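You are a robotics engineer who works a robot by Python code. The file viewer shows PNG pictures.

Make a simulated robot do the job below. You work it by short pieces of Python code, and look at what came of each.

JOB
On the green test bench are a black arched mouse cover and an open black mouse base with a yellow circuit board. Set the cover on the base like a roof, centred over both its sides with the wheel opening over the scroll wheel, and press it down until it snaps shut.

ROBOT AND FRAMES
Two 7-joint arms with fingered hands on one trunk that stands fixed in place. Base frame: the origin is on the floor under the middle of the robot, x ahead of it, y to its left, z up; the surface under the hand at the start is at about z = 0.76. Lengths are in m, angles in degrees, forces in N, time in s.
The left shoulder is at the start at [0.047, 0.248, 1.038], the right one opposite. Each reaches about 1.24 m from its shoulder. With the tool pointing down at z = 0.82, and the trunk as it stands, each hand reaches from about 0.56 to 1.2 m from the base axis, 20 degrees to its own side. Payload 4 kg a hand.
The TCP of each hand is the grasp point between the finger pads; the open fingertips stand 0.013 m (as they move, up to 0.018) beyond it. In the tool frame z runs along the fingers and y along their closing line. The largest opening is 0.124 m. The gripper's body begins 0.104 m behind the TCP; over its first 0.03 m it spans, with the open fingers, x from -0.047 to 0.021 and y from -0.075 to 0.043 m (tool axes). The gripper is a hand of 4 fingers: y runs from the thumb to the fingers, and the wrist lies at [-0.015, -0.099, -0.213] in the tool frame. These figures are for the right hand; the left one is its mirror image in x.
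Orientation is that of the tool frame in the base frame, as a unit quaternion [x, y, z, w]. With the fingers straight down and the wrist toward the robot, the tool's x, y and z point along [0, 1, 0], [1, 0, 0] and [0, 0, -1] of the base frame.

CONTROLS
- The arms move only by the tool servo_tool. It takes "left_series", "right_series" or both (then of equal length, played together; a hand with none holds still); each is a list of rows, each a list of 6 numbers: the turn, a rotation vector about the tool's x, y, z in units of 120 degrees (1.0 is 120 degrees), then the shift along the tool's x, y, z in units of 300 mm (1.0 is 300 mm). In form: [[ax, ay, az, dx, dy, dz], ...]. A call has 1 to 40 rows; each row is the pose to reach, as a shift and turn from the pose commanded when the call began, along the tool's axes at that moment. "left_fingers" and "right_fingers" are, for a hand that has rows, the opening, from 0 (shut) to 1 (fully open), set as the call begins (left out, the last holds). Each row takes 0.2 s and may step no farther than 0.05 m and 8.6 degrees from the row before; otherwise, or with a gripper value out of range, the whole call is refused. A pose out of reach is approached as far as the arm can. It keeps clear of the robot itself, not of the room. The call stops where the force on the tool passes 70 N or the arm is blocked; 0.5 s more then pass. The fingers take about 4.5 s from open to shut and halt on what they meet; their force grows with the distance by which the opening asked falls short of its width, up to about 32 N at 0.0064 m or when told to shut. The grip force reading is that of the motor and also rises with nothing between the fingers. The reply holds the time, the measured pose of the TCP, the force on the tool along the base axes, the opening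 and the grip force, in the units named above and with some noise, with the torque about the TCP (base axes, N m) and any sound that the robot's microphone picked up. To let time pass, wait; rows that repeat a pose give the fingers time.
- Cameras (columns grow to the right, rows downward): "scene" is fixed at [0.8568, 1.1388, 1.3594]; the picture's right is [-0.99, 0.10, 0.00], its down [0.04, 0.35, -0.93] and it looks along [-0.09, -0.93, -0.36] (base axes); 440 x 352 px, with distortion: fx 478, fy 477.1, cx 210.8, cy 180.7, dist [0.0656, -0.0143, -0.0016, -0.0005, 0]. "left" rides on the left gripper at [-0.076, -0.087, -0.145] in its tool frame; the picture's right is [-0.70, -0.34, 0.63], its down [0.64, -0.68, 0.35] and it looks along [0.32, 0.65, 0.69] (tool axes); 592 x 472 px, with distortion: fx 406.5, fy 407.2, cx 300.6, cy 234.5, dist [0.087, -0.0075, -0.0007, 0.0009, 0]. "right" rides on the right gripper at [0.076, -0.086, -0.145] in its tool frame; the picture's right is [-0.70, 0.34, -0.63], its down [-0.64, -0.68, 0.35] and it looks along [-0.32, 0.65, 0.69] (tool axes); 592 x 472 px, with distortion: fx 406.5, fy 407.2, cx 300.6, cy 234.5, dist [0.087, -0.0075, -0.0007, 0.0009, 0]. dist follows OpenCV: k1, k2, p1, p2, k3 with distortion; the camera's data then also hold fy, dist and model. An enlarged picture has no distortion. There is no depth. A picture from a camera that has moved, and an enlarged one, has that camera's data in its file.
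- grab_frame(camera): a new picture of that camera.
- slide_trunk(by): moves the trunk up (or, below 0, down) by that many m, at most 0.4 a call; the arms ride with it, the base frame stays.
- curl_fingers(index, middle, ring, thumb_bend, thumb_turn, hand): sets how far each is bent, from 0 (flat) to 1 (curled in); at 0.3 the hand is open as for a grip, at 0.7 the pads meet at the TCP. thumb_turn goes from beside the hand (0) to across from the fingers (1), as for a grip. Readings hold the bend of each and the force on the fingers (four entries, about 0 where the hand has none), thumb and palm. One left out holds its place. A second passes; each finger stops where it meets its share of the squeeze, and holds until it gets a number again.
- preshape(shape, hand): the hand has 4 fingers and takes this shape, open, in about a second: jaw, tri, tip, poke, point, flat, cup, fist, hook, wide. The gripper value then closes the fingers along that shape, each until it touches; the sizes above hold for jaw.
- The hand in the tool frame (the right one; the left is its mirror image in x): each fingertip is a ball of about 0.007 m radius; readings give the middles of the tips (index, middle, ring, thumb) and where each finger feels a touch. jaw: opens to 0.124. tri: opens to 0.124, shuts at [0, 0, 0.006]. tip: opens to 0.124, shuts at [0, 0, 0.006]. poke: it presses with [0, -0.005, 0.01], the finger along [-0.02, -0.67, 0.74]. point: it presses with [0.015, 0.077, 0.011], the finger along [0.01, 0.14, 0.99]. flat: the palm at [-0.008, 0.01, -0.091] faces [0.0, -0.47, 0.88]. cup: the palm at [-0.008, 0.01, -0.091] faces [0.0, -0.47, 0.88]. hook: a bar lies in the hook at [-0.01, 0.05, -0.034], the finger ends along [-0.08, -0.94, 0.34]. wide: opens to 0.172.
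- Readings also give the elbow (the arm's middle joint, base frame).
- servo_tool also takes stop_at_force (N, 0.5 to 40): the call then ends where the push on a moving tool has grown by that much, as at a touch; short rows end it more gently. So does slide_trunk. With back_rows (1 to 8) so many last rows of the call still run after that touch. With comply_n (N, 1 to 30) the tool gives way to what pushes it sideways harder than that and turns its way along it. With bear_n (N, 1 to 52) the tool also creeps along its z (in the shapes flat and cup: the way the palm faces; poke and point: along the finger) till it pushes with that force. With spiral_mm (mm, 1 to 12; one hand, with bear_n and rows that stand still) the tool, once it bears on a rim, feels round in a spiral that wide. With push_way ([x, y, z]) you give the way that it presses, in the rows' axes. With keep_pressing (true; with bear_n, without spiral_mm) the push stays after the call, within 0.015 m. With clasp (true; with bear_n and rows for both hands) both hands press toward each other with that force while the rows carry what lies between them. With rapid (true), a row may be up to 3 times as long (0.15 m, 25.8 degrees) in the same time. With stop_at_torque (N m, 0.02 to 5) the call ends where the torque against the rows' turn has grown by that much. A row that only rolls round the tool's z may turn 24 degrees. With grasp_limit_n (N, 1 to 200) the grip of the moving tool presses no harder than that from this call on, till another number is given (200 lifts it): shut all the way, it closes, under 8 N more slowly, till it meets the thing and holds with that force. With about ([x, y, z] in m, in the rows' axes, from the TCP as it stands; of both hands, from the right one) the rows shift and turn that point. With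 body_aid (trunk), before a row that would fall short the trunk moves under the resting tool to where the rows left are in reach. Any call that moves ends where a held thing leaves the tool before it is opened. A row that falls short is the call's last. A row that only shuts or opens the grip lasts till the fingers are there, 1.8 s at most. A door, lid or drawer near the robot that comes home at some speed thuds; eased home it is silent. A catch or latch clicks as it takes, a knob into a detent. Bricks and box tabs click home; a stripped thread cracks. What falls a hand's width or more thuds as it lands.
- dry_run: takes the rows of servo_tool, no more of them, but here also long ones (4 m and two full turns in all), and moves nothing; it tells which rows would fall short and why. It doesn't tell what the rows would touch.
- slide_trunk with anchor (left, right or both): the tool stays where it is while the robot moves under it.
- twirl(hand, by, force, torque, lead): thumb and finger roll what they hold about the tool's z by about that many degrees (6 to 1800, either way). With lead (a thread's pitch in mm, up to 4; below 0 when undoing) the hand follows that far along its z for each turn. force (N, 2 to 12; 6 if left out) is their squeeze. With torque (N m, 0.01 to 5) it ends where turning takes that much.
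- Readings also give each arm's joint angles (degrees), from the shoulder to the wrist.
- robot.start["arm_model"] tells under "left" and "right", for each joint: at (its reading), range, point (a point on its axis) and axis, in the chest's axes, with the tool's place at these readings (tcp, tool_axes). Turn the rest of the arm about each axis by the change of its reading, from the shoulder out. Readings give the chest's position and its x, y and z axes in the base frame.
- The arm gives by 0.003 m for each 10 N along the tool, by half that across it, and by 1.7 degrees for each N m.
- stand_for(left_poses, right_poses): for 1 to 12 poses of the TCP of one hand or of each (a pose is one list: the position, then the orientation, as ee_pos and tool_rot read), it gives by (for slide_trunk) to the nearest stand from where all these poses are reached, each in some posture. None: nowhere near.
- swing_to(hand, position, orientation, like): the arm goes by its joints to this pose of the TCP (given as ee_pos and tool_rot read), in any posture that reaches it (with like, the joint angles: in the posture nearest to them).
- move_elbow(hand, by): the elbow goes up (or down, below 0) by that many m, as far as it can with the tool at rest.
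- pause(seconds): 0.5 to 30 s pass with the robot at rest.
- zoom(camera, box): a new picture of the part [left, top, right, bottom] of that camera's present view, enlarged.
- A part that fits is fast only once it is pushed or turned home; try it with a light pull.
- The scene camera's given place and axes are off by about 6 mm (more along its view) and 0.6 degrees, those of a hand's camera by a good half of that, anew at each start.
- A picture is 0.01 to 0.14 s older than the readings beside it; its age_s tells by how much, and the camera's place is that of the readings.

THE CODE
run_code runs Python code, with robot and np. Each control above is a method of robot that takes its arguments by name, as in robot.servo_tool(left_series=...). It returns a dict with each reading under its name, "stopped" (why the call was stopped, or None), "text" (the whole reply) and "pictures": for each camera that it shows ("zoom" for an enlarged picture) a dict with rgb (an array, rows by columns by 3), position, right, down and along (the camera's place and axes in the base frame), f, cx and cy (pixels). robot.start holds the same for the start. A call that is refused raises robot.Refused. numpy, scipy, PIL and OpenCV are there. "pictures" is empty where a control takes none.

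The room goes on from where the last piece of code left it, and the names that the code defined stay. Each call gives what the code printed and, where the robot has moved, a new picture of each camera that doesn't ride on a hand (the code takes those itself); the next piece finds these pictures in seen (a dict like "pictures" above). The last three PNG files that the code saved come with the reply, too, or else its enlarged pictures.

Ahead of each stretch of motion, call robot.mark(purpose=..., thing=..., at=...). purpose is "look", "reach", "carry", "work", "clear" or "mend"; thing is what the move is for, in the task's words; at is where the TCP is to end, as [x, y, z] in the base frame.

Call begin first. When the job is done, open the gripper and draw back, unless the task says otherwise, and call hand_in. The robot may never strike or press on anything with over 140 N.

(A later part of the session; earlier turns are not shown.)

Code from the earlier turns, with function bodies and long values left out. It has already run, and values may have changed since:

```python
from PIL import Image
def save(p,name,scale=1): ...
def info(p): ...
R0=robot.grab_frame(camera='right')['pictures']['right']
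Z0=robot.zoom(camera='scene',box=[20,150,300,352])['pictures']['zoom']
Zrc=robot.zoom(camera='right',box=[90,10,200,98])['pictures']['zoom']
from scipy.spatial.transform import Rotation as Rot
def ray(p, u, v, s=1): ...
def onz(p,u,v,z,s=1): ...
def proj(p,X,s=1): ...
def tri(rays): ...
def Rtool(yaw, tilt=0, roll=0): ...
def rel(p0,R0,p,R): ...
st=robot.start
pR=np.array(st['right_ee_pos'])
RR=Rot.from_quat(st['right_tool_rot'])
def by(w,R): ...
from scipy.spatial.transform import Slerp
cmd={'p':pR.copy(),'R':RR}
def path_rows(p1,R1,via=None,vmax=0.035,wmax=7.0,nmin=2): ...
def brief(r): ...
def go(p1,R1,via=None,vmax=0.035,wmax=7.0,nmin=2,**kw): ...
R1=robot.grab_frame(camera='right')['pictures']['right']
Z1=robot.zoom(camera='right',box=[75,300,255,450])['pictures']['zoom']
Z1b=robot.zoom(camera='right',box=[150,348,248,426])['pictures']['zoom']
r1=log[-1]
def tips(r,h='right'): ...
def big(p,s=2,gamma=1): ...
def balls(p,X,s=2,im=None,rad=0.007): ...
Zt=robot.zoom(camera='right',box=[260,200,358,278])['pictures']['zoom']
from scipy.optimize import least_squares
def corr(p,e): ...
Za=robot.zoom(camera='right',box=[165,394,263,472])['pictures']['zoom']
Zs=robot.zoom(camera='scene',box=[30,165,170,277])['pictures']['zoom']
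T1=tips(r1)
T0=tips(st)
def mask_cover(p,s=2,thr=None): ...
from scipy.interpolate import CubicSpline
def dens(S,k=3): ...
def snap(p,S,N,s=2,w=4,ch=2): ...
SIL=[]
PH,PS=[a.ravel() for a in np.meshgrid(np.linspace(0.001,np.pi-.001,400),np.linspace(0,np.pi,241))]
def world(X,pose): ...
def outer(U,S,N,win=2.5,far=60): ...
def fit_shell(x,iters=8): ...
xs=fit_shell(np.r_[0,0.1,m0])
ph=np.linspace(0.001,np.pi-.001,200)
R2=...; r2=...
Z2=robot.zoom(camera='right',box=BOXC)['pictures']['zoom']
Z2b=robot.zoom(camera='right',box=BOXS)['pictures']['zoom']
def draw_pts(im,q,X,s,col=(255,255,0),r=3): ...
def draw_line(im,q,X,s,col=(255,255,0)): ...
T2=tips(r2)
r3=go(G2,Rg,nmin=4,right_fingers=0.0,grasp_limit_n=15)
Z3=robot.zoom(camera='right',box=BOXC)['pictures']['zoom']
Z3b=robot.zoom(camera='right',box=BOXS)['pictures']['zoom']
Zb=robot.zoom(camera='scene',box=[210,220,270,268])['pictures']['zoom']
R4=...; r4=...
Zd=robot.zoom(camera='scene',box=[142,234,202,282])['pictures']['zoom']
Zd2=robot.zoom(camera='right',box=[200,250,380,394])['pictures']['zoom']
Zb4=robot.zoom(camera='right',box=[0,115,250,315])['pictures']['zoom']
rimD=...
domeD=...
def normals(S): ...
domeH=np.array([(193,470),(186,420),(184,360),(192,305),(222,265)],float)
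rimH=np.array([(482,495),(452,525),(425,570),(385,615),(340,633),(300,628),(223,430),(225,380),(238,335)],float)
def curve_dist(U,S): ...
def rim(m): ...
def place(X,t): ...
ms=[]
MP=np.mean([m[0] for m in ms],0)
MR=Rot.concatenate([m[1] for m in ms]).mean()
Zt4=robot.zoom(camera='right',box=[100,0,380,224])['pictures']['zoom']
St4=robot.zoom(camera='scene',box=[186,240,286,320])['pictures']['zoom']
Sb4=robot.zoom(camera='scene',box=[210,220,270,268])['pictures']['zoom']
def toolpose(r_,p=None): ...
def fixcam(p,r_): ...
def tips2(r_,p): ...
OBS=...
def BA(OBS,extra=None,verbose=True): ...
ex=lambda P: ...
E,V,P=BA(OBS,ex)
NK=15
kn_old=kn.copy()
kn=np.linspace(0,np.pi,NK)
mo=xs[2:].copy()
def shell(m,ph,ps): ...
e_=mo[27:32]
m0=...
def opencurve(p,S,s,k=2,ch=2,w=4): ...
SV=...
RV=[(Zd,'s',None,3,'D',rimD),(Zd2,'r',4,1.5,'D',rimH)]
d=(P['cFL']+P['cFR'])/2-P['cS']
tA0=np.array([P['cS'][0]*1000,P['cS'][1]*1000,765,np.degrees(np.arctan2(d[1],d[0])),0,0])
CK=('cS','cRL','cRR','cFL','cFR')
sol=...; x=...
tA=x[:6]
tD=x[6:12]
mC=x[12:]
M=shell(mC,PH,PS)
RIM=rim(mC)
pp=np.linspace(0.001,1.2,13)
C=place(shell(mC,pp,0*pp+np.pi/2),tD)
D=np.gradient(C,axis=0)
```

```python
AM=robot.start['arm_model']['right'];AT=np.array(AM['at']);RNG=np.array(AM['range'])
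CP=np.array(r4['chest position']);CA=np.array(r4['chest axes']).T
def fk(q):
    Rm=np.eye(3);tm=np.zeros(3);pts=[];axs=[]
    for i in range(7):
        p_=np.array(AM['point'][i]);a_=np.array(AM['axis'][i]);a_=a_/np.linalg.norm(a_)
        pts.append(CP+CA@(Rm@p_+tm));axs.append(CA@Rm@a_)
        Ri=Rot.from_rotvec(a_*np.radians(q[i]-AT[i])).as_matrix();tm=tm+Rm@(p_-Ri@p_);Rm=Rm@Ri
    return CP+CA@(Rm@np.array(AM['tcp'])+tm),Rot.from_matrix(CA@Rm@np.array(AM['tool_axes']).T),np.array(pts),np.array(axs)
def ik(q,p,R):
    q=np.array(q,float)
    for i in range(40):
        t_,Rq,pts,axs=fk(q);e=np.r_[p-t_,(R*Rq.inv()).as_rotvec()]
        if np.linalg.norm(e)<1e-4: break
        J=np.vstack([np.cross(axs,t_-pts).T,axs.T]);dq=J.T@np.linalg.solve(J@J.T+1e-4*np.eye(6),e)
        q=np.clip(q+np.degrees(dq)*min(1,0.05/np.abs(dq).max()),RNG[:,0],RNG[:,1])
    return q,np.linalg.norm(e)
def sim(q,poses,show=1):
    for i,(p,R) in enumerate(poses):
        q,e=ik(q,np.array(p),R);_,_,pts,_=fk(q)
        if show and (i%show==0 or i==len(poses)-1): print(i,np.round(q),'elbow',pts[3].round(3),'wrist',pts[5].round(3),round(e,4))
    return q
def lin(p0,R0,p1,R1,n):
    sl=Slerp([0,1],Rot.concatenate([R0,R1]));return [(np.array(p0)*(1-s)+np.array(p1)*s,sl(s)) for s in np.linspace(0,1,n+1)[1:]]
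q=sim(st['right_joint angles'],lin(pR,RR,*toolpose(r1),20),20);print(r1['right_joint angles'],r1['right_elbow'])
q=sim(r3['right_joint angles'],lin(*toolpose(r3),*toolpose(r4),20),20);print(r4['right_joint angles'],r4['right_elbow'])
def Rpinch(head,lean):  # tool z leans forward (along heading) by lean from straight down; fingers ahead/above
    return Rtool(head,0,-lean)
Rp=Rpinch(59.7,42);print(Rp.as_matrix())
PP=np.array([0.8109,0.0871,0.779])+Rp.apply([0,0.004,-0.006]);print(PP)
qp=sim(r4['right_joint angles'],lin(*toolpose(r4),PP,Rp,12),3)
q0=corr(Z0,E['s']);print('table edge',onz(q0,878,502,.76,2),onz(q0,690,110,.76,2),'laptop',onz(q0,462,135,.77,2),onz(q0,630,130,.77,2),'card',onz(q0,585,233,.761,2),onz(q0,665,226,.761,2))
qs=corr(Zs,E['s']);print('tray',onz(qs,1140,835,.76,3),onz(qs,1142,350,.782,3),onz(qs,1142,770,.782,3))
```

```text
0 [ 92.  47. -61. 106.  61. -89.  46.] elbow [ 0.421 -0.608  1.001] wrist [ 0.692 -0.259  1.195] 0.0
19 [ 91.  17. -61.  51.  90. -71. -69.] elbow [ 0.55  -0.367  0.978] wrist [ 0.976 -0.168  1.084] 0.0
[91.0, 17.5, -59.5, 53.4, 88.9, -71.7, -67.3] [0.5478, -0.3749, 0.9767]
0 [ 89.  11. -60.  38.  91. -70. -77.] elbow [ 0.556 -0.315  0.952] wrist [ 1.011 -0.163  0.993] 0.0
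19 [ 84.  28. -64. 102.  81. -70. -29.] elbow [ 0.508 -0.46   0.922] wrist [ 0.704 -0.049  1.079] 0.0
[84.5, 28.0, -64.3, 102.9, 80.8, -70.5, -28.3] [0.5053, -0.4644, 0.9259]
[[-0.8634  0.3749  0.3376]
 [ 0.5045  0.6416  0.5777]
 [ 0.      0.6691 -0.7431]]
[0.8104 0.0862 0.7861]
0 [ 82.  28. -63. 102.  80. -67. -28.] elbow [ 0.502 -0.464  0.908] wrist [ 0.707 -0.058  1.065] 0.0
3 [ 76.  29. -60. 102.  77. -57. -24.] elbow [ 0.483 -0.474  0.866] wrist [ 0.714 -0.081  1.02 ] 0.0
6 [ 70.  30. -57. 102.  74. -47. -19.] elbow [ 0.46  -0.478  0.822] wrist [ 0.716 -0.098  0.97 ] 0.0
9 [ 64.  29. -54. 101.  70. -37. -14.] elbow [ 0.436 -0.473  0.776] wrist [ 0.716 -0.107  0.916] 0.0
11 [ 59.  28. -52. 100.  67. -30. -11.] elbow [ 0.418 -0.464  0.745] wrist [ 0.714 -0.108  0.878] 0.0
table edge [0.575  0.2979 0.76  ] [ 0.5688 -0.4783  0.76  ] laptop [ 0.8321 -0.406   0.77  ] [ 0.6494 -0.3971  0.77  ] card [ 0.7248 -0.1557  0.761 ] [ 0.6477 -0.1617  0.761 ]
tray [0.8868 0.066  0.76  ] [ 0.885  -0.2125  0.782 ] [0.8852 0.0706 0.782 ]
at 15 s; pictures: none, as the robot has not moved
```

```python
def elbow_up(q,dz):
    q=np.array(q,float);p,R,pts,_=fk(q);z0=pts[3][2]
    for i in range(400):
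        t_,Rq,pts,axs=fk(q)
        if pts[3][2]-z0>=dz: break
        J=np.vstack([np.cross(axs,t_-pts).T,axs.T]);n=np.linalg.svd(J)[2][-1]
        if fk(q+n)[2][3][2]<pts[3][2]: n=-n
        q,_=ik(q+0.5*n,p,R)
    return q
RD=Rot.from_euler('ZYX',tD[3:],degrees=True)
Rct=Rp.inv()*RD;pct=Rp.inv().apply(tD[:3]/1000-(PP-Rp.apply([0,0.003,0])))  # cover in tool
FRONT=np.array([0.066,0,0.0008])
def tool_for(front,H,gam,roll=0):
    Rc=Rot.from_euler('ZYX',[H,gam,roll],degrees=True);Rt=Rc*Rct.inv()
    return np.array(front)-Rc.apply(FRONT)-Rt.apply(pct),Rt
for dz in (0.14,):
    q=elbow_up(r4['right_joint angles'],dz);print(q.round(),fk(q)[2][3])
    qp=sim(q,lin(*toolpose(r4),PP,Rp,12),12)
    for H in (20,35):
        print('H',H)
        pe,Re=tool_for([0.825,-0.01,0.77],H,45);poses=[]
        for s in np.linspace(0,1,25)[1:]:
            Rc=Rot.from_euler('ZYX',[tD[3]+(H-tD[3])*s,tD[4]+(45-tD[4])*s,180+180*s],degrees=True)
            mid=PP+[-0.01,-0.04,0.09]
            poses.append((PP*(1-s)**2+2*s*(1-s)*mid+s*s*pe,Rc*Rct.inv()))
        q2=sim(qp,poses,4);print(pe,Re.as_matrix()[:,2])
        Rr=Re*Rot.from_euler('x',-45,degrees=True);h=np.array([np.cos(np.radians(H)),np.sin(np.radians(H)),0])
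        tip=np.array([0.825,-0.01,0.773])-0.125*h
        q3=sim(q2,lin(pe,Re,tip-Rr.apply([0,0.069,0.005]),Rr,10),5);print(Rr.as_matrix()[:,2])
        q4=sim(q3,lin(tip-Rr.apply([0,0.069,0.005]),Rr,np.array([0.825,-0.01,0.775])-0.06*h,Rtool(90+H),10),5)
```

```text
[104.  32. -89. 103.  94. -52. -27.] [ 0.5061 -0.4921  1.0661]
0 [101.  32. -88. 102.  93. -49. -26.] elbow [ 0.505 -0.495  1.049] wrist [ 0.707 -0.058  1.065] 0.0
11 [ 76.  35. -75. 100.  62. -15.   9.] elbow [ 0.457 -0.515  0.862] wrist [ 0.714 -0.108  0.878] 0.0
H 20
0 [ 74.  34. -71. 100.  62. -19.  15.] elbow [ 0.453 -0.513  0.85 ] wrist [ 0.716 -0.111  0.889] 0.0
4 [ 67.  33. -59. 102.  57. -33.  46.] elbow [ 0.437 -0.504  0.808] wrist [ 0.714 -0.126  0.918] 0.0
8 [ 60.  31. -49. 105.  50. -46.  78.] elbow [ 0.414 -0.493  0.763] wrist [ 0.696 -0.14   0.93 ] 0.0
12 [ 53.  28. -40. 110.  42. -59. 111.] elbow [ 0.384 -0.471  0.711] wrist [ 0.661 -0.146  0.934] 0.0
16 [ 45.  22. -32. 116.  32. -73. 143.] elbow [ 0.353 -0.423  0.656] wrist [ 0.618 -0.137  0.939] 0.0
20 [ 40.  12. -26. 121.  20. -88. 171.] elbow [ 0.326 -0.342  0.61 ] wrist [ 0.58  -0.113  0.949] 0.0001
23 [ 32. -13. -12. 123.  -2. -99. 172.] elbow [ 0.267 -0.125  0.583] wrist [ 0.563 -0.089  0.961] 0.0001
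[ 0.7598 -0.0338  0.8439] [ 0.937   0.3389 -0.0843]
0 [  34.  -13.  -12.  122.   -3. -104.  172.] elbow [ 0.281 -0.121  0.591] wrist [ 0.572 -0.086  0.974] 0.0001
5 [  42.  -23.   -3.  114.  -22. -115.  156.] elbow [ 0.328 -0.044  0.651] wrist [ 0.633 -0.086  1.022] 0.1952
9 [  51.  -23.    7.  106.  -50. -115.  137.] elbow [ 0.384 -0.049  0.696] wrist [ 0.697 -0.139  1.05 ] 0.5175
[ 0.6057  0.2216 -0.7642]
0 [  53.  -23.   11.  105.  -57. -115.  141.] elbow [ 0.401 -0.052  0.711] wrist [ 0.709 -0.172  1.06 ] 0.6154
5 [  69.  -23.   36.  105.  -81. -115.  171.] elbow [ 0.476 -0.065  0.808] wrist [ 0.699 -0.355  1.121] 0.9935
9 [  89.  -23.   74.  111.  -88. -115.  172.] elbow [ 0.531 -0.077  0.951] wrist [ 0.605 -0.538  1.07 ] 0.737
H 35
0 [ 75.  35. -73. 100.  64. -18.  14.] elbow [ 0.456 -0.515  0.858] wrist [ 0.718 -0.112  0.889] 0.0
4 [ 71.  34. -64. 100.  65. -30.  41.] elbow [ 0.445 -0.513  0.834] wrist [ 0.725 -0.131  0.918] 0.0001
8 [ 66.  34. -56. 102.  62. -40.  72.] elbow [ 0.428 -0.516  0.806] wrist [ 0.716 -0.151  0.93 ] 0.0
12 [ 60.  34. -49. 107.  56. -50. 105.] elbow [ 0.403 -0.518  0.771] wrist [ 0.69  -0.167  0.934] 0.0
16 [ 54.  33. -41. 112.  49. -61. 139.] elbow [ 0.376 -0.509  0.731] wrist [ 0.652 -0.173  0.939] 0.0
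20 [ 48.  29. -35. 118.  42. -74. 171.] elbow [ 0.356 -0.479  0.69 ] wrist [ 0.614 -0.166  0.949] 0.0
23 [ 36.   2. -13. 121.  23. -98. 172.] elbow [ 0.306 -0.254  0.587] wrist [ 0.592 -0.155  0.961] 0.0001
[ 0.7682 -0.0498  0.8439] [ 0.8174  0.5699 -0.0843]
0 [  38.    1.  -13.  120.   22. -103.  172.] elbow [ 0.319 -0.246  0.595] wrist [ 0.6   -0.149  0.974] 0.0001
5 [  47.    1.  -16.  113.   21. -115.  172.] elbow [ 0.389 -0.243  0.646] wrist [ 0.648 -0.114  1.03 ] 0.2096
9 [  56.    3.  -23.  106.   28. -115.  172.] elbow [ 0.441 -0.264  0.699] wrist [ 0.687 -0.077  1.068] 0.5029
[ 0.5278  0.3708 -0.7642]
0 [  55.   -2.  -19.  104.   21. -115.  172.] elbow [ 0.439 -0.22   0.697] wrist [ 0.694 -0.067  1.075] 0.6167
5 [  66.  -23.   30.   95.  -64. -115.  165.] elbow [ 0.464 -0.062  0.789] wrist [ 0.775 -0.282  1.084] 0.8179
9 [  89.  -23.   74.  106.  -92. -115.  172.] elbow [ 0.531 -0.077  0.952] wrist [ 0.642 -0.533  1.06 ] 0.7662
at 15 s; pictures: none, as the robot has not moved
```

```python
for dz in (0.14,):
    q=elbow_up(r4['right_joint angles'],dz)
    qp=sim(q,lin(*toolpose(r4),PP,Rp,12),0)
    for H in (4,-15):
        print('H',H);F=np.array([0.84,-0.05,0.77])
        pe,Re=tool_for(F,H,45);poses=[]
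        for s in np.linspace(0,1,25)[1:]:
            Rc=Rot.from_euler('ZYX',[tD[3]+(H-tD[3])*s,tD[4]+(45-tD[4])*s,180-180*s],degrees=True)
            mid=PP+[-0.01,-0.04,0.11]
            poses.append((PP*(1-s)**2+2*s*(1-s)*mid+s*s*pe,Rc*Rct.inv()))
        q2=sim(qp,poses,4);print(pe,Re.as_matrix()[:,2])
        Rr=Re*Rot.from_euler('x',-45,degrees=True);h=np.array([np.cos(np.radians(H)),np.sin(np.radians(H)),0])
        tip=F-0.125*h
        q3=sim(q2,lin(pe,Re,tip-Rr.apply([0,0.069,0.005]),Rr,10),5);print(Rr.as_matrix()[:,2])
        q4=sim(q3,lin(tip-Rr.apply([0,0.069,0.005]),Rr,F-0.06*h,Rtool(90+H),10),5)
        q5=sim(q4,lin(F-0.06*h,Rtool(90+H),[0.657,0.062,0.785],Rtool(94.5),10),10)
```

```text
H 4
0 [ 74.  34. -71. 102.  52. -20.  10.] elbow [ 0.454 -0.512  0.849] wrist [ 0.7   -0.101  0.894] 0.0
4 [ 77.  33. -72. 109.  31. -38.   5.] elbow [ 0.466 -0.505  0.867] wrist [ 0.651 -0.067  0.942] 0.0
8 [ 85.  33. -81. 113.  24. -51.  -7.] elbow [ 0.488 -0.499  0.924] wrist [ 0.615 -0.036  0.965] 0.0
12 [ 94.  32. -91. 116.  24. -61. -24.] elbow [ 0.505 -0.491  0.986] wrist [ 0.591 -0.017  0.97 ] 0.0
16 [ 102.   31. -100.  117.   28.  -67.  -42.] elbow [ 0.51  -0.487  1.045] wrist [ 0.577 -0.017  0.967] 0.0
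20 [ 109.   31. -109.  119.   34.  -70.  -62.] elbow [ 0.504 -0.49   1.1  ] wrist [ 0.568 -0.033  0.962] 0.0
23 [ 115.   32. -116.  121.   40.  -69.  -78.] elbow [ 0.494 -0.496  1.137] wrist [ 0.566 -0.054  0.961] 0.0
[ 0.7708 -0.0549  0.8439] [ 0.9941  0.0675 -0.0843]
0 [ 116.   32. -115.  120.   46.  -68.  -82.] elbow [ 0.493 -0.496  1.145] wrist [ 0.575 -0.054  0.974] 0.0
5 [ 117.   31. -112.  112.   77.  -67. -100.] elbow [ 0.492 -0.488  1.163] wrist [ 0.638 -0.05   1.025] 0.0
9 [ 116.   29. -109.  102.   98.  -75. -114.] elbow [ 0.504 -0.471  1.154] wrist [ 0.702 -0.046  1.045] 0.0
[ 0.6433  0.046  -0.7642]
0 [ 115.   29. -108.  100.  102.  -74. -108.] elbow [ 0.506 -0.469  1.145] wrist [ 0.718 -0.049  1.044] 0.0
5 [ 109.   31. -105.   91.  117.  -66.  -78.] elbow [ 0.508 -0.481  1.102] wrist [ 0.785 -0.096  1.021] 0.0
9 [ 106.   34. -104.   89.  124.  -53.  -53.] elbow [ 0.495 -0.512  1.073] wrist [ 0.802 -0.152  0.983] 0.0001
0 [ 106.   34. -105.   91.  123.  -52.  -51.] elbow [ 0.495 -0.51   1.077] wrist [ 0.79  -0.14   0.985] 0.0
9 [ 112.   29. -109.  105.  116.  -41.  -32.] elbow [ 0.511 -0.47   1.121] wrist [ 0.68  -0.036  0.998] 0.0
H -15
0 [ 73.  34. -70. 103.  50. -22.  12.] elbow [ 0.451 -0.509  0.841] wrist [ 0.698 -0.099  0.894] 0.0001
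4 [ 74.  32. -70. 110.  26. -43.   9.] elbow [ 0.465 -0.494  0.85 ] wrist [ 0.642 -0.055  0.942] 0.0
8 [ 83.  30. -79. 113.  19. -60.  -3.] elbow [ 0.497 -0.474  0.906] wrist [ 0.606 -0.009  0.965] 0.0001
12 [ 92.  27. -88. 113.  21. -73. -19.] elbow [ 0.521 -0.451  0.968] wrist [0.587 0.026 0.97 ] 0.0
16 [ 99.  25. -97. 113.  28. -82. -36.] elbow [ 0.534 -0.432  1.023] wrist [0.58  0.044 0.967] 0.0
20 [ 105.   24. -104.  113.   37.  -87.  -54.] elbow [ 0.536 -0.423  1.068] wrist [0.578 0.045 0.962] 0.0
23 [ 108.   24. -108.  114.   44.  -89.  -69.] elbow [ 0.534 -0.425  1.095] wrist [0.58  0.035 0.961] 0.0
[ 0.773  -0.0321  0.8439] [ 0.962  -0.2598 -0.0843]
0 [ 108.   24. -106.  113.   49.  -88.  -71.] elbow [ 0.532 -0.43   1.095] wrist [0.589 0.033 0.974] 0.0
5 [107.  26. -99. 106.  72. -84. -83.] elbow [ 0.526 -0.445  1.086] wrist [0.649 0.016 1.025] 0.0
9 [104.  26. -94.  98.  90. -87. -93.] elbow [ 0.528 -0.445  1.069] wrist [ 0.711 -0.001  1.045] 0.0
[ 0.6233 -0.1659 -0.7642]
0 [103.  27. -93.  97.  92. -85. -86.] elbow [ 0.527 -0.448  1.059] wrist [ 0.725 -0.009  1.044] 0.0001
5 [ 97.  30. -87.  92.  98. -72. -52.] elbow [ 0.512 -0.48   1.011] wrist [ 0.773 -0.075  1.021] 0.0
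9 [ 92.  36. -84.  94.  96. -56. -21.] elbow [ 0.486 -0.522  0.978] wrist [ 0.771 -0.134  0.983] 0.0
0 [ 92.  35. -84.  95.  96. -56. -21.] elbow [ 0.487 -0.52   0.978] wrist [ 0.762 -0.125  0.985] 0.0
9 [ 92.  31. -84. 105.  98. -59. -25.] elbow [ 0.507 -0.484  0.977] wrist [ 0.68  -0.036  0.998] 0.0
at 15 s; pictures: none, as the robot has not moved
```

```python
robot.mark(purpose='mend',thing='mouse cover',at=[float(v) for v in PP])
r=robot.move_elbow(hand='right',by=0.14);brief(r)
print(cmd['p'])
PRE=PP+Rp.apply([0,0,-0.033])
rows=path_rows(PRE,Rp,via=[[0.78,0.052,0.85]])
d=robot.dry_run(right_series=rows)['text'];print(len(rows),d)
if d.startswith('every row') and r['right_elbow'][2]>1.04:
    r5=go(PRE,Rp,via=[[0.78,0.052,0.85]],right_fingers=0.17)
    R5=fixcam(robot.grab_frame(camera='right')['pictures']['right'],r5);save(R5,'a.png',1.5)
    print(PRE,Rp.as_quat())
```

```text
stopped: None
clock: 16.6
right_ee_pos: [0.7462, 0.0503, 0.8689]
right_tool_rot: [-0.023, 0.99, 0.0, 0.141]
right_wrist_force: [-0.1, 0.1, 0.7]
right_ft_torque: [0.02, -0.06, -0.02]
right_grip_width: 0.0
right_grasp_force: 2.7
right_shape: tri
right_bend: [0.7, 0.7, 0.99, 0.71, 1.0]
right_finger forces: [0.0, 0.1, 0.1, 0.0, 0.0, 0.0]
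right_fingertips: [[0.0075, 0.0073, 0.0045], [-0.0077, 0.0059, 0.0053], [-0.0243, -0.0096, -0.0736], [0.0002, -0.0041, 0.0067]]
right_joint angles: [102.0, 32.0, -86.9, 102.9, 92.7, -53.7, -27.2]
right_elbow: [0.5093, -0.4928, 1.0552]
trunk travel left (down, up): [-0.204, 0.274]
chest position: [0.0135, 0.0002, 1.0441]
chest axes: [[0.9827, -0.0003, -0.1854], [0.0001, 1.0, -0.0012], [0.1854, 0.0012, 0.9827]]
[0.7462 0.0506 0.8693]
11 every row is in reach
right fingertips at the last pose, as now bent (base frame): [[0.797, 0.078, 0.812], [0.81, 0.07, 0.811], [0.792, 0.007, 0.859], [0.8, 0.068, 0.804]]
stopped: None
clock: 20.0
right_ee_pos: [0.7988, 0.0683, 0.8111]
right_tool_rot: [0.242, 0.902, 0.344, 0.093]
right_wrist_force: [0.7, 0.1, -0.3]
right_ft_torque: [0.01, 0.02, 0.01]
right_grip_width: 0.0209
right_grasp_force: 0.1
right_shape: tri
right_bend: [0.63, 0.63, 0.95, 0.63, 1.0]
right_finger forces: [0.0, 0.0, 0.1, 0.0, 0.1, 0.0]
right_fingertips: [[0.0088, 0.0177, 0.0051], [-0.0082, 0.0181, 0.0058], [-0.0241, -0.0095, -0.0675], [-0.0001, -0.0181, 0.0072]]
right_joint angles: [76.6, 37.6, -73.5, 104.0, 62.2, -17.0, 9.8]
right_elbow: [0.4491, -0.5368, 0.8747]
right joints allow a turn about the tool's z of: [130.0, 0.0]
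trunk travel left (down, up): [-0.204, 0.274]
chest position: [0.0132, -0.0002, 1.0442]
chest axes: [[0.9827, -0.0002, -0.1851], [0.0, 1.0, -0.0008], [0.1851, 0.0008, 0.9827]]
[0.7992 0.0671 0.8107] [0.244  0.9011 0.3459 0.0937]
at 20 s; pictures: scene, a.png
```

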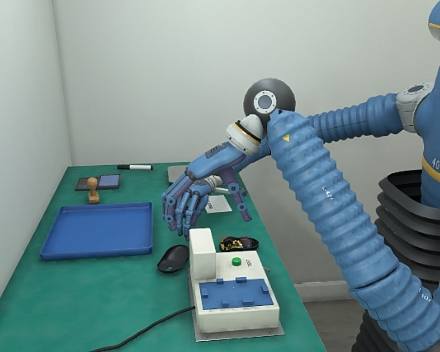

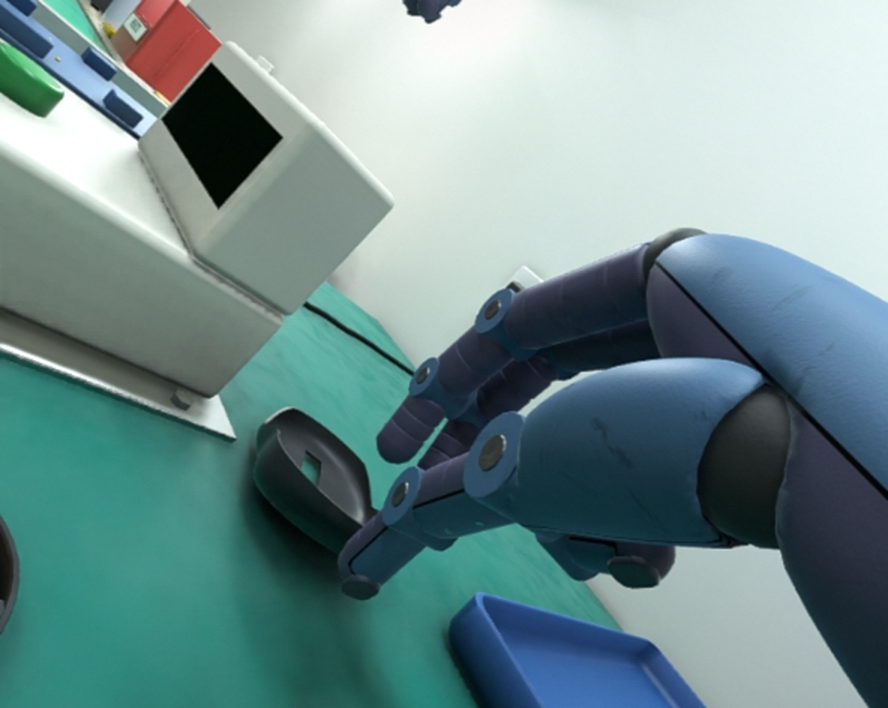

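```python
Z5=fixcam(robot.zoom(camera='right',box=[145,255,325,399])['pictures']['zoom'],r5)
q=corr(Z5,E['r']);im=big(Z5,2,.55);draw_line(im,q,place(RIM,tD),2);CL=shell(mC,ph,0*ph+np.pi/2);draw_line(im,q,place(CL,tD),2,(255,100,0));draw_pts(im,q,P['plate'],2,r=6)
balls(q,tips2(r5,R5),2,im);Image.fromarray(im).save('a.png')
PC=PP-Rp.apply([0,0.003,0])
F=np.array([0.83,-0.05,0.772]);H=4.5
pe,Re=tool_for(F,H,45)
def flip_poses(n=32):
    out=[];t=np.arange(1,n+1)/n
    for u in t:
        s=0.6*(3*u*u-2*u**3)+0.4*u
        w=np.clip((u-0.07)/0.93,0,1);w=0.45*(3*w*w-2*w**3)+0.55*w
        Rc=Rot.from_euler('ZYX',[tD[3]+(H-tD[3])*w,tD[4]+(45-tD[4])*w,tD[5]*(1-w)],degrees=True)
        c1=PC+[0,-0.01,0.10];c2=pe+[0.02,0.01,0.05]
        out.append((PC*(1-s)**3+3*s*(1-s)**2*c1+3*s*s*(1-s)*c2+s**3*pe,Rc*Rct.inv()))
    return out
FP=flip_poses()
Ms=M[::97]/1000;prev=Rp
for i,(p,R) in enumerate(FP):
    W=p+R.apply(pct+Rct.apply(Ms));dR=np.degrees((prev.inv()*R).magnitude());prev=R
    if i%2==0: print(i,p,'cam',p+R.apply(MP),'cover zmin',W[:,2].min().round(3),'xmin where y>.16',W[W[:,1]>.16,0].min().round(3) if (W[:,1]>.16).any() else None,round(dR,1))
sim(r5['right_joint angles'],lin(*toolpose(r5),PC,Rp,3)+FP,5)
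print(robot.dry_run(right_series=[rel(cmd['p'],cmd['R'],p,R) for p,R in [(PC,Rp)]+FP])['text'])
```

```text
0 [0.8092 0.0838 0.7883] cam [ 0.6607 -0.0179  0.8394] cover zmin 0.764 xmin where y>.16 0.819 0.0
2 [0.809  0.0818 0.7991] cam [ 0.658  -0.0171  0.8481] cover zmin 0.774 xmin where y>.16 0.823 2.7
4 [0.8084 0.078  0.812 ] cam [ 0.6504 -0.0128  0.8543] cover zmin 0.783 xmin where y>.16 0.833 4.5
6 [0.8072 0.0718 0.8257] cam [ 0.6428 -0.0107  0.8598] cover zmin 0.791 xmin where y>.16 None 5.4
8 [0.8052 0.0629 0.8391] cam [ 0.6358 -0.0125  0.864 ] cover zmin 0.798 xmin where y>.16 None 6.0
10 [0.8025 0.0513 0.8512] cam [ 0.63   -0.0192  0.8673] cover zmin 0.804 xmin where y>.16 None 6.5
12 [0.799  0.0375 0.8613] cam [ 0.6252 -0.0311  0.8702] cover zmin 0.808 xmin where y>.16 None 6.8
14 [0.7948 0.0223 0.8687] cam [ 0.6214 -0.0477  0.8737] cover zmin 0.811 xmin where y>.16 None 6.9
16 [0.7902 0.0065 0.8732] cam [ 0.6183 -0.0673  0.8788] cover zmin 0.812 xmin where y>.16 None 6.9
18 [ 0.7852 -0.0087  0.8747] cam [ 0.616  -0.0877  0.8858] cover zmin 0.81 xmin where y>.16 None 6.8
20 [ 0.7802 -0.0225  0.8736] cam [ 0.6145 -0.1068  0.8946] cover zmin 0.806 xmin where y>.16 None 6.5
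22 [ 0.7754 -0.0341  0.8702] cam [ 0.6142 -0.1225  0.9047] cover zmin 0.802 xmin where y>.16 None 6.1
24 [ 0.771  -0.043   0.8652] cam [ 0.6153 -0.1339  0.9152] cover zmin 0.796 xmin where y>.16 None 5.6
26 [ 0.7672 -0.0492  0.8593] cam [ 0.6179 -0.1407  0.9252] cover zmin 0.789 xmin where y>.16 None 5.0
28 [ 0.764  -0.053   0.8533] cam [ 0.6216 -0.1436  0.934 ] cover zmin 0.782 xmin where y>.16 None 4.3
30 [ 0.7617 -0.055   0.848 ] cam [ 0.626  -0.1437  0.9414] cover zmin 0.774 xmin where y>.16 None 3.5
0 [ 76.  36. -75. 102.  63. -16.   9.] elbow [ 0.452 -0.529  0.871] wrist [ 0.707 -0.121  0.895] 0.0
5 [ 75.  35. -73. 101.  58. -17.   9.] elbow [ 0.455 -0.517  0.86 ] wrist [ 0.708 -0.109  0.894] 0.0
10 [ 76.  34. -70. 108.  38. -33.   8.] elbow [ 0.461 -0.513  0.866] wrist [ 0.666 -0.084  0.945] 0.0
15 [ 85.  35. -78. 114.  28. -48.  -4.] elbow [ 0.479 -0.516  0.926] wrist [ 0.62  -0.059  0.981] 0.0
20 [ 95.  35. -90. 118.  26. -60. -24.] elbow [ 0.491 -0.517  0.998] wrist [ 0.586 -0.046  0.987] 0.0
25 [ 104.   35. -102.  121.   29.  -67.  -46.] elbow [ 0.493 -0.516  1.061] wrist [ 0.565 -0.048  0.976] 0.0
30 [ 111.   34. -111.  122.   35.  -70.  -67.] elbow [ 0.492 -0.509  1.11 ] wrist [ 0.557 -0.054  0.965] 0.0
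34 [ 115.   33. -116.  122.   39.  -70.  -78.] elbow [ 0.492 -0.501  1.137] wrist [ 0.556 -0.057  0.963] 0.0
every row is in reach
right fingertips at the last pose, as now bent (base frame): [[0.765, -0.064, 0.828], [0.764, -0.047, 0.828], [0.693, -0.037, 0.862], [0.77, -0.055, 0.864]]
at 20 s; pictures: scene, a.png
```

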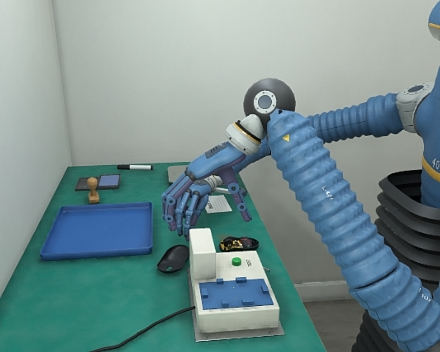

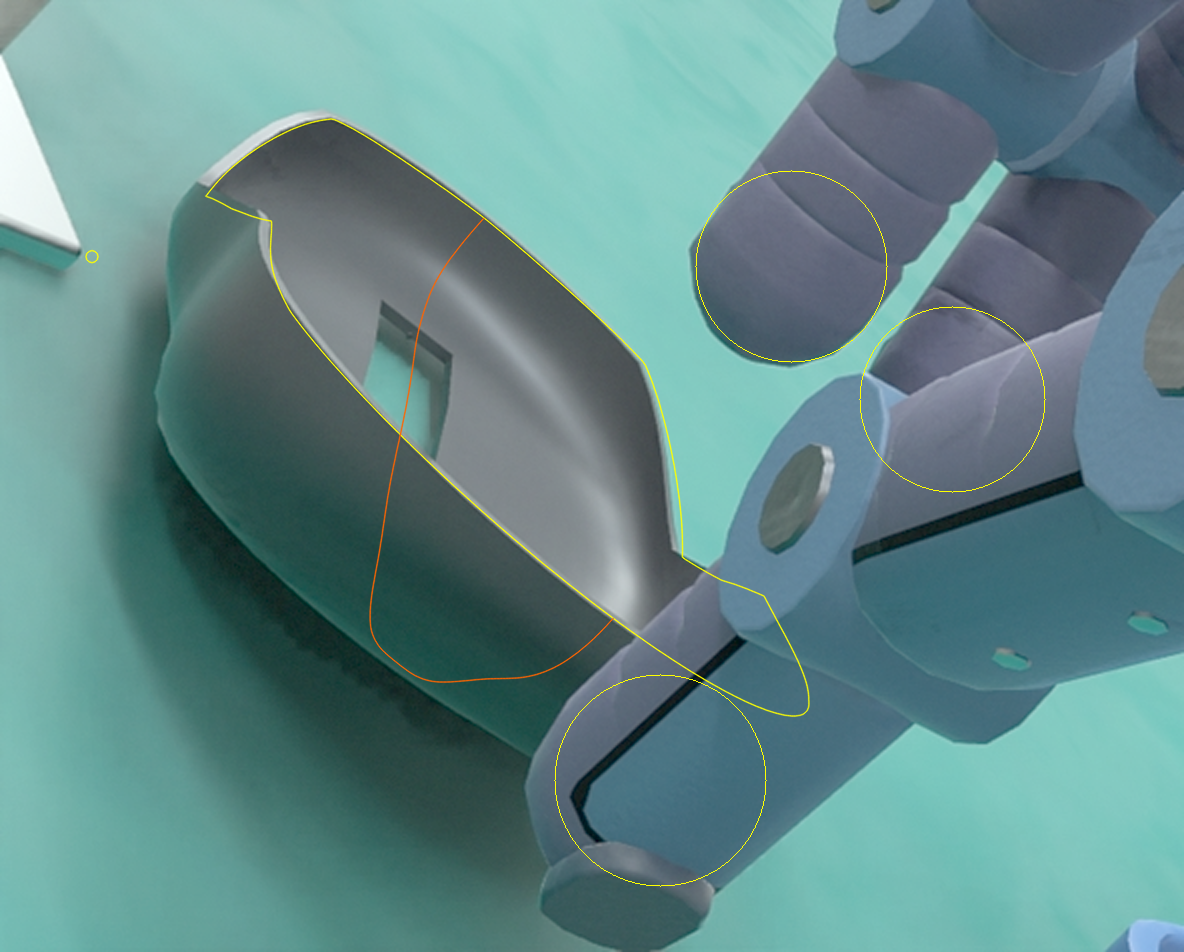

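```python
PIN=PP+Rp.apply([0,0.002,-0.001])
robot.mark(purpose='mend',thing='mouse cover',at=[float(v) for v in PIN])
r=go(PIN,Rp,vmax=0.01)
if not r['stopped'] and max(r['right_finger forces'])<2:
    PC=PIN+Rp.apply([0,-0.0045,0])
    r6=go(PC,Rp,nmin=4,right_fingers=0.0,grasp_limit_n=8)
    Z6=fixcam(robot.zoom(camera='right',box=[175,235,375,395])['pictures']['zoom'],r6)
    q=corr(Z6,E['r']);im=big(Z6,2,.55);draw_line(im,q,place(RIM,tD),2);Image.fromarray(im).save('a.png')
    S6=robot.zoom(camera='scene',box=[138,222,210,280])['pictures']['zoom']
    q=corr(S6,E['s']);im=big(S6,2,.6);draw_line(im,q,place(RIM,tD),2);Image.fromarray(im).save('b.png')
```

```text
stopped: None
clock: 21.4
right_ee_pos: [0.8107, 0.0873, 0.7886]
right_tool_rot: [0.243, 0.902, 0.344, 0.093]
right_wrist_force: [0.3, -0.4, 0.1]
right_ft_torque: [0.03, -0.05, 0.01]
right_grip_width: 0.0209
right_grasp_force: 0.1
right_shape: tri
right_bend: [0.63, 0.63, 0.95, 0.63, 1.0]
right_finger forces: [0.1, 0.0, 0.1, 0.1, 0.0, 0.1]
right_fingertips: [[0.0088, 0.0177, 0.0051], [-0.0082, 0.0181, 0.0058], [-0.0241, -0.0095, -0.0675], [-0.0001, -0.0181, 0.0072]]
right_joint angles: [75.5, 34.9, -74.1, 100.9, 61.3, -16.0, 8.9]
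right_elbow: [0.4565, -0.5157, 0.8597]
right joints allow a turn about the tool's z of: [140.0, 0.0]
trunk travel left (down, up): [-0.204, 0.274]
chest position: [0.0133, -0.0001, 1.0442]
chest axes: [[0.9827, -0.0002, -0.1852], [0.0001, 1.0, -0.001], [0.1852, 0.001, 0.9827]]
stopped: None
clock: 23.8
right_ee_pos: [0.8078, 0.0852, 0.7863]
right_tool_rot: [0.242, 0.902, 0.344, 0.093]
right_wrist_force: [0.8, -0.3, 1.6]
right_ft_torque: [0.06, 0.02, -0.02]
right_grip_width: 0.0011
right_grasp_force: 8.2
right_shape: tri
right_bend: [0.7, 0.7, 1.0, 0.68, 1.0]
right_finger forces: [4.8, 3.8, 0.0, 0.0, 8.5, 0.1]
right_fingertips: [[0.0087, 0.0062, 0.0071], [-0.0085, 0.0063, 0.0051], [-0.0239, -0.0065, -0.079], [-0.0002, -0.0102, 0.0067]]
right_touch: [[0.011, 0.0022, 0.0027], [-0.0097, 0.0031, 0.0018], -, [0.0015, -0.0023, -0.0022]]
right_joint angles: [75.2, 35.2, -74.0, 101.2, 61.2, -15.8, 8.9]
right_elbow: [0.4534, -0.5195, 0.8594]
right joints allow a turn about the tool's z of: [140.0, 0.0]
trunk travel left (down, up): [-0.204, 0.274]
chest position: [0.0132, -0.0001, 1.0442]
chest axes: [[0.9827, -0.0002, -0.1851], [0.0, 1.0, -0.001], [0.1851, 0.0009, 0.9827]]
at 24 s; pictures: scene, a.png, b.png
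```

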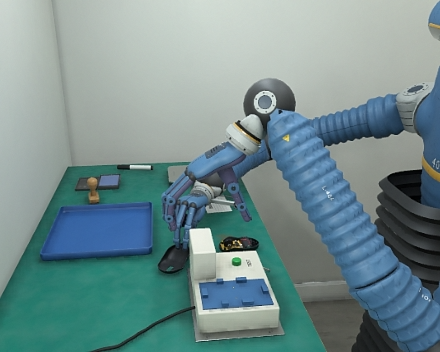

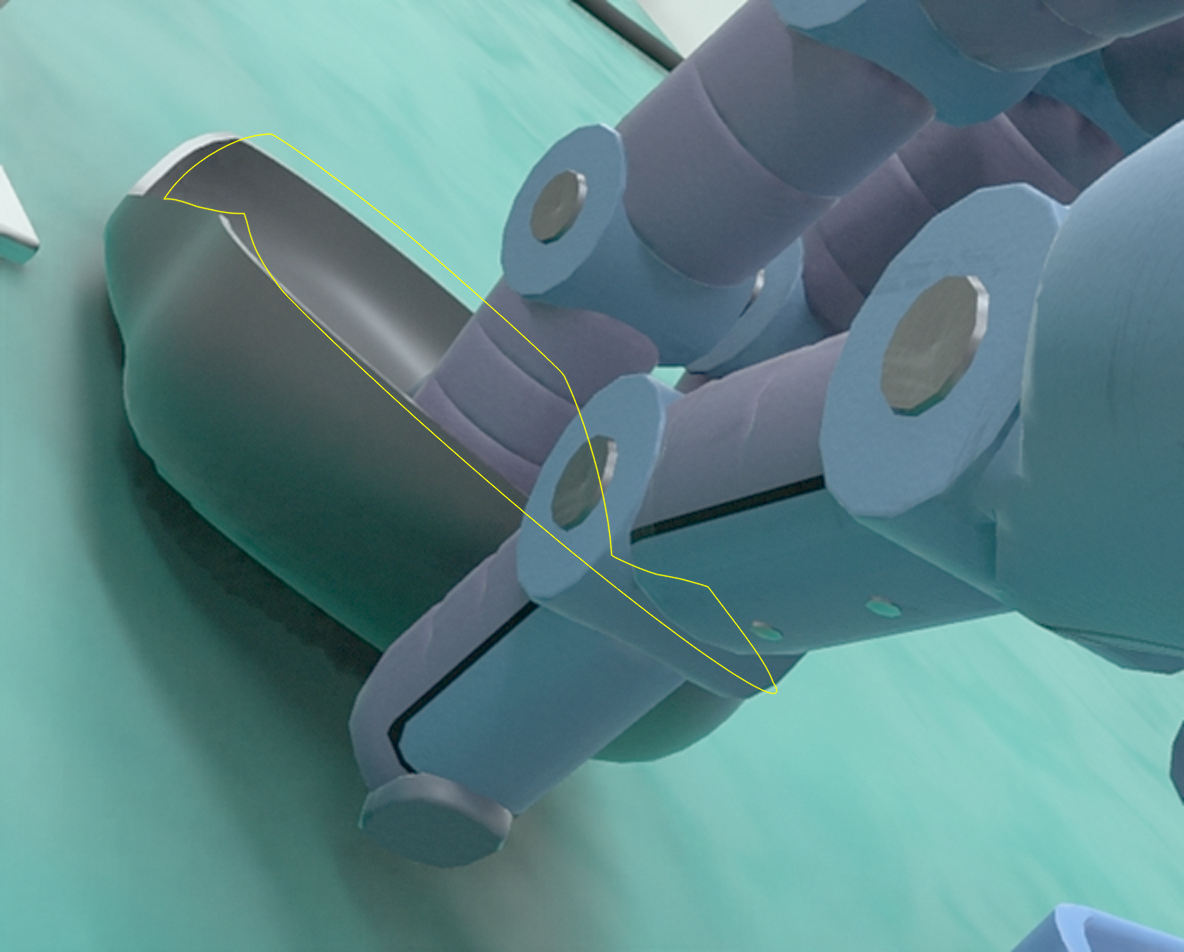

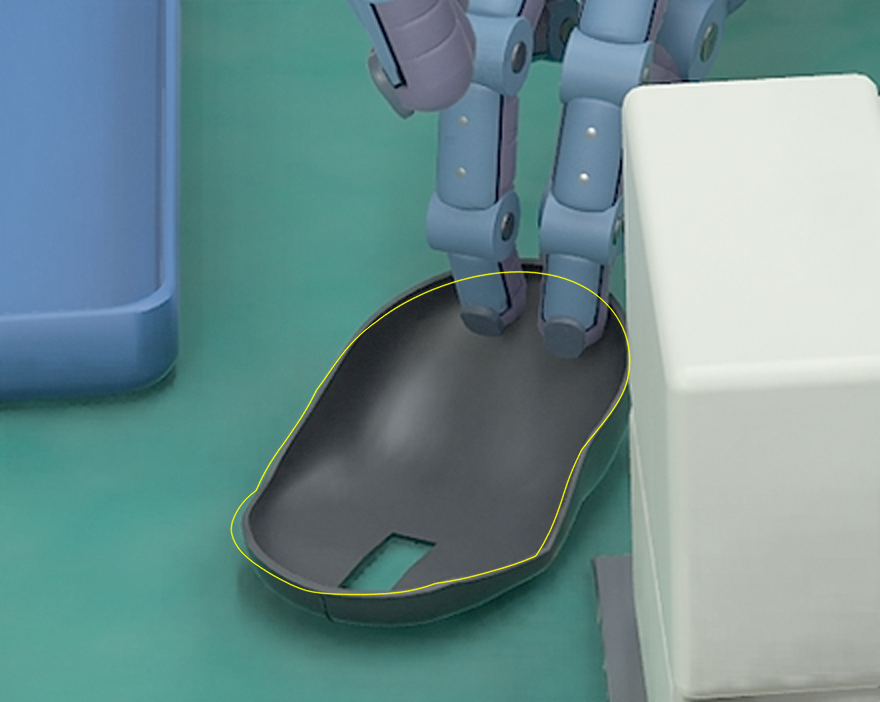

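```python
F=np.array([0.83,-0.05,0.782]);pe,Re=tool_for(F,H,45)
FP=flip_poses(30)
rows=[[float(v) for v in rel(cmd['p'],cmd['R'],p,R)] for p,R in FP]
d=robot.dry_run(right_series=rows)['text'];print(d)
def run(poses,**kw):
    rows=[[float(v) for v in rel(cmd['p'],cmd['R'],p,R)] for p,R in poses]
    r=robot.servo_tool(right_series=rows,**kw)
    if r['stopped']: cmd['p']=np.array(r['right_ee_pos']);cmd['R']=Rot.from_quat(r['right_tool_rot'])
    else: cmd['p']=np.array(poses[-1][0],float);cmd['R']=poses[-1][1]
    brief(r);return r
if d.startswith('every row'):
    robot.mark(purpose='mend',thing='mouse cover',at=[float(v) for v in pe])
    r7=run(FP)
    R7=fixcam(robot.grab_frame(camera='right')['pictures']['right'],r7);Image.fromarray(big(R7,1.5,.7)).save('a.png')
    S7=robot.zoom(camera='scene',box=[150,170,260,258])['pictures']['zoom'];Image.fromarray(big(S7,2,.7)).save('b.png')
```

```text
every row is in reach
right fingertips at the last pose, as now bent (base frame): [[0.767, -0.064, 0.85], [0.765, -0.046, 0.849], [0.681, -0.038, 0.87], [0.769, -0.055, 0.866]]
stopped: None
clock: 30.1
right_ee_pos: [0.7599, -0.0555, 0.8573]
right_tool_rot: [0.539, -0.5, 0.459, -0.498]
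right_wrist_force: [0.4, 0.1, -0.9]
right_ft_torque: [-0.03, -0.02, -0.02]
right_grip_width: 0.0009
right_grasp_force: 8.3
right_shape: tri
right_bend: [0.7, 0.7, 1.0, 0.68, 1.0]
right_finger forces: [4.7, 3.8, 0.0, 0.0, 8.7, 0.0]
right_fingertips: [[0.0091, 0.0049, 0.0057], [-0.0085, 0.0063, 0.0051], [-0.0243, -0.0055, -0.0796], [-0.0002, -0.0102, 0.0067]]
right_touch: [[0.0094, 0.0018, 0.0022], [-0.0096, 0.0028, 0.0024], -, [0.001, -0.0025, -0.0007]]
right_joint angles: [116.3, 33.1, -115.0, 123.3, 40.6, -70.7, -78.6]
right_elbow: [0.4861, -0.5046, 1.1463]
right joints allow a turn about the tool's z of: [160.0, -110.0]
trunk travel left (down, up): [-0.204, 0.274]
chest position: [0.0133, 0.0014, 1.0416]
chest axes: [[0.9825, -0.0003, -0.1862], [0.0, 1.0, -0.0012], [0.1862, 0.0012, 0.9825]]
at 30 s; pictures: scene, a.png, b.png
```

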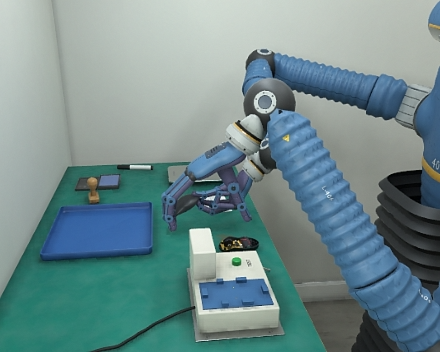

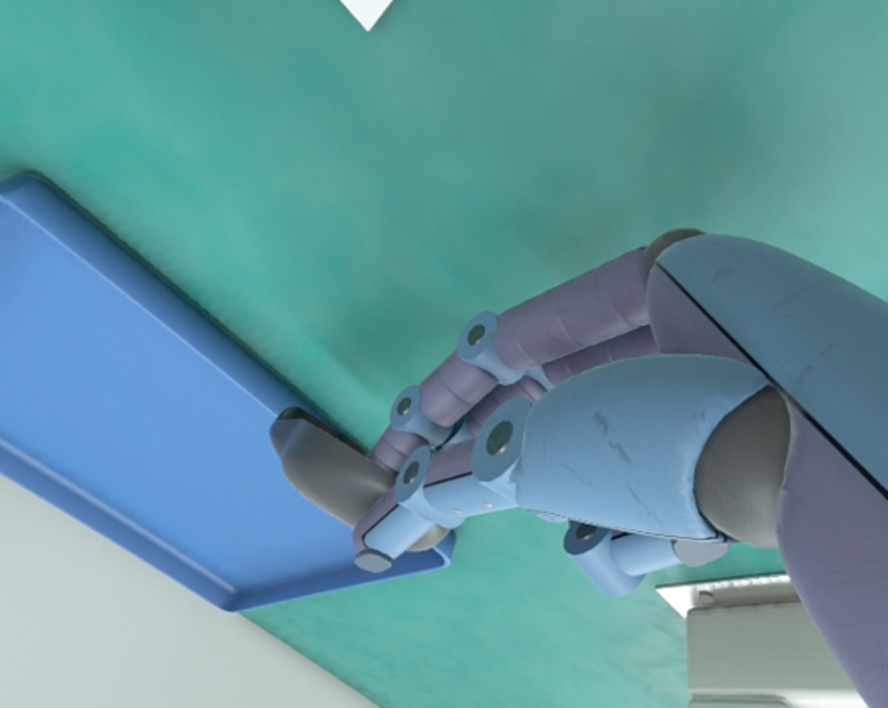

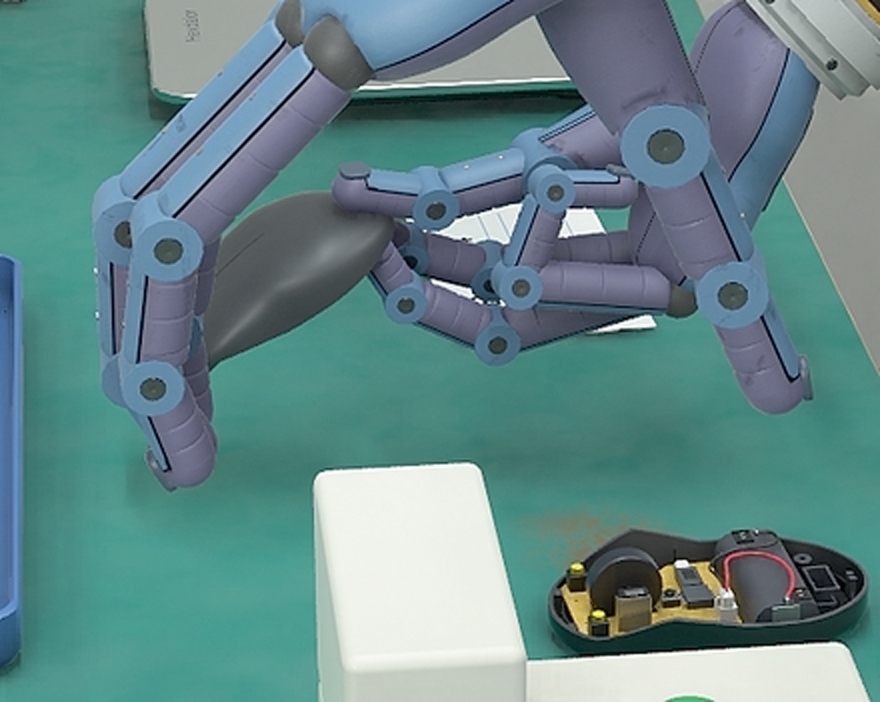

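```python
Z7=fixcam(robot.zoom(camera='right',box=[160,245,340,389])['pictures']['zoom'],r7)
S7b=robot.zoom(camera='scene',box=[162,182,222,230])['pictures']['zoom']
def topose(p,R): return np.r_[np.array(p)*1000,R.as_euler('ZYX',degrees=True)]
p7,R7t=toolpose(r7,R7);t7=topose(p7+R7t.apply(pct),R7t*Rct);print(t7)
def overlay(p,c,t,s=2,g=.55):
    q=corr(p,E[c]);im=big(p,s,g);draw_line(im,q,place(RIM,t),s);draw_line(im,q,place(CL,t),s,(255,100,0));return im
Image.fromarray(overlay(Z7,'r',t7)).save('a.png');Image.fromarray(overlay(S7b,'s',t7)).save('b.png')
```

```text
[782.0448 -53.6962 829.532    4.5687  44.8461   0.032 ]
at 30 s; pictures: a.png, b.png
```

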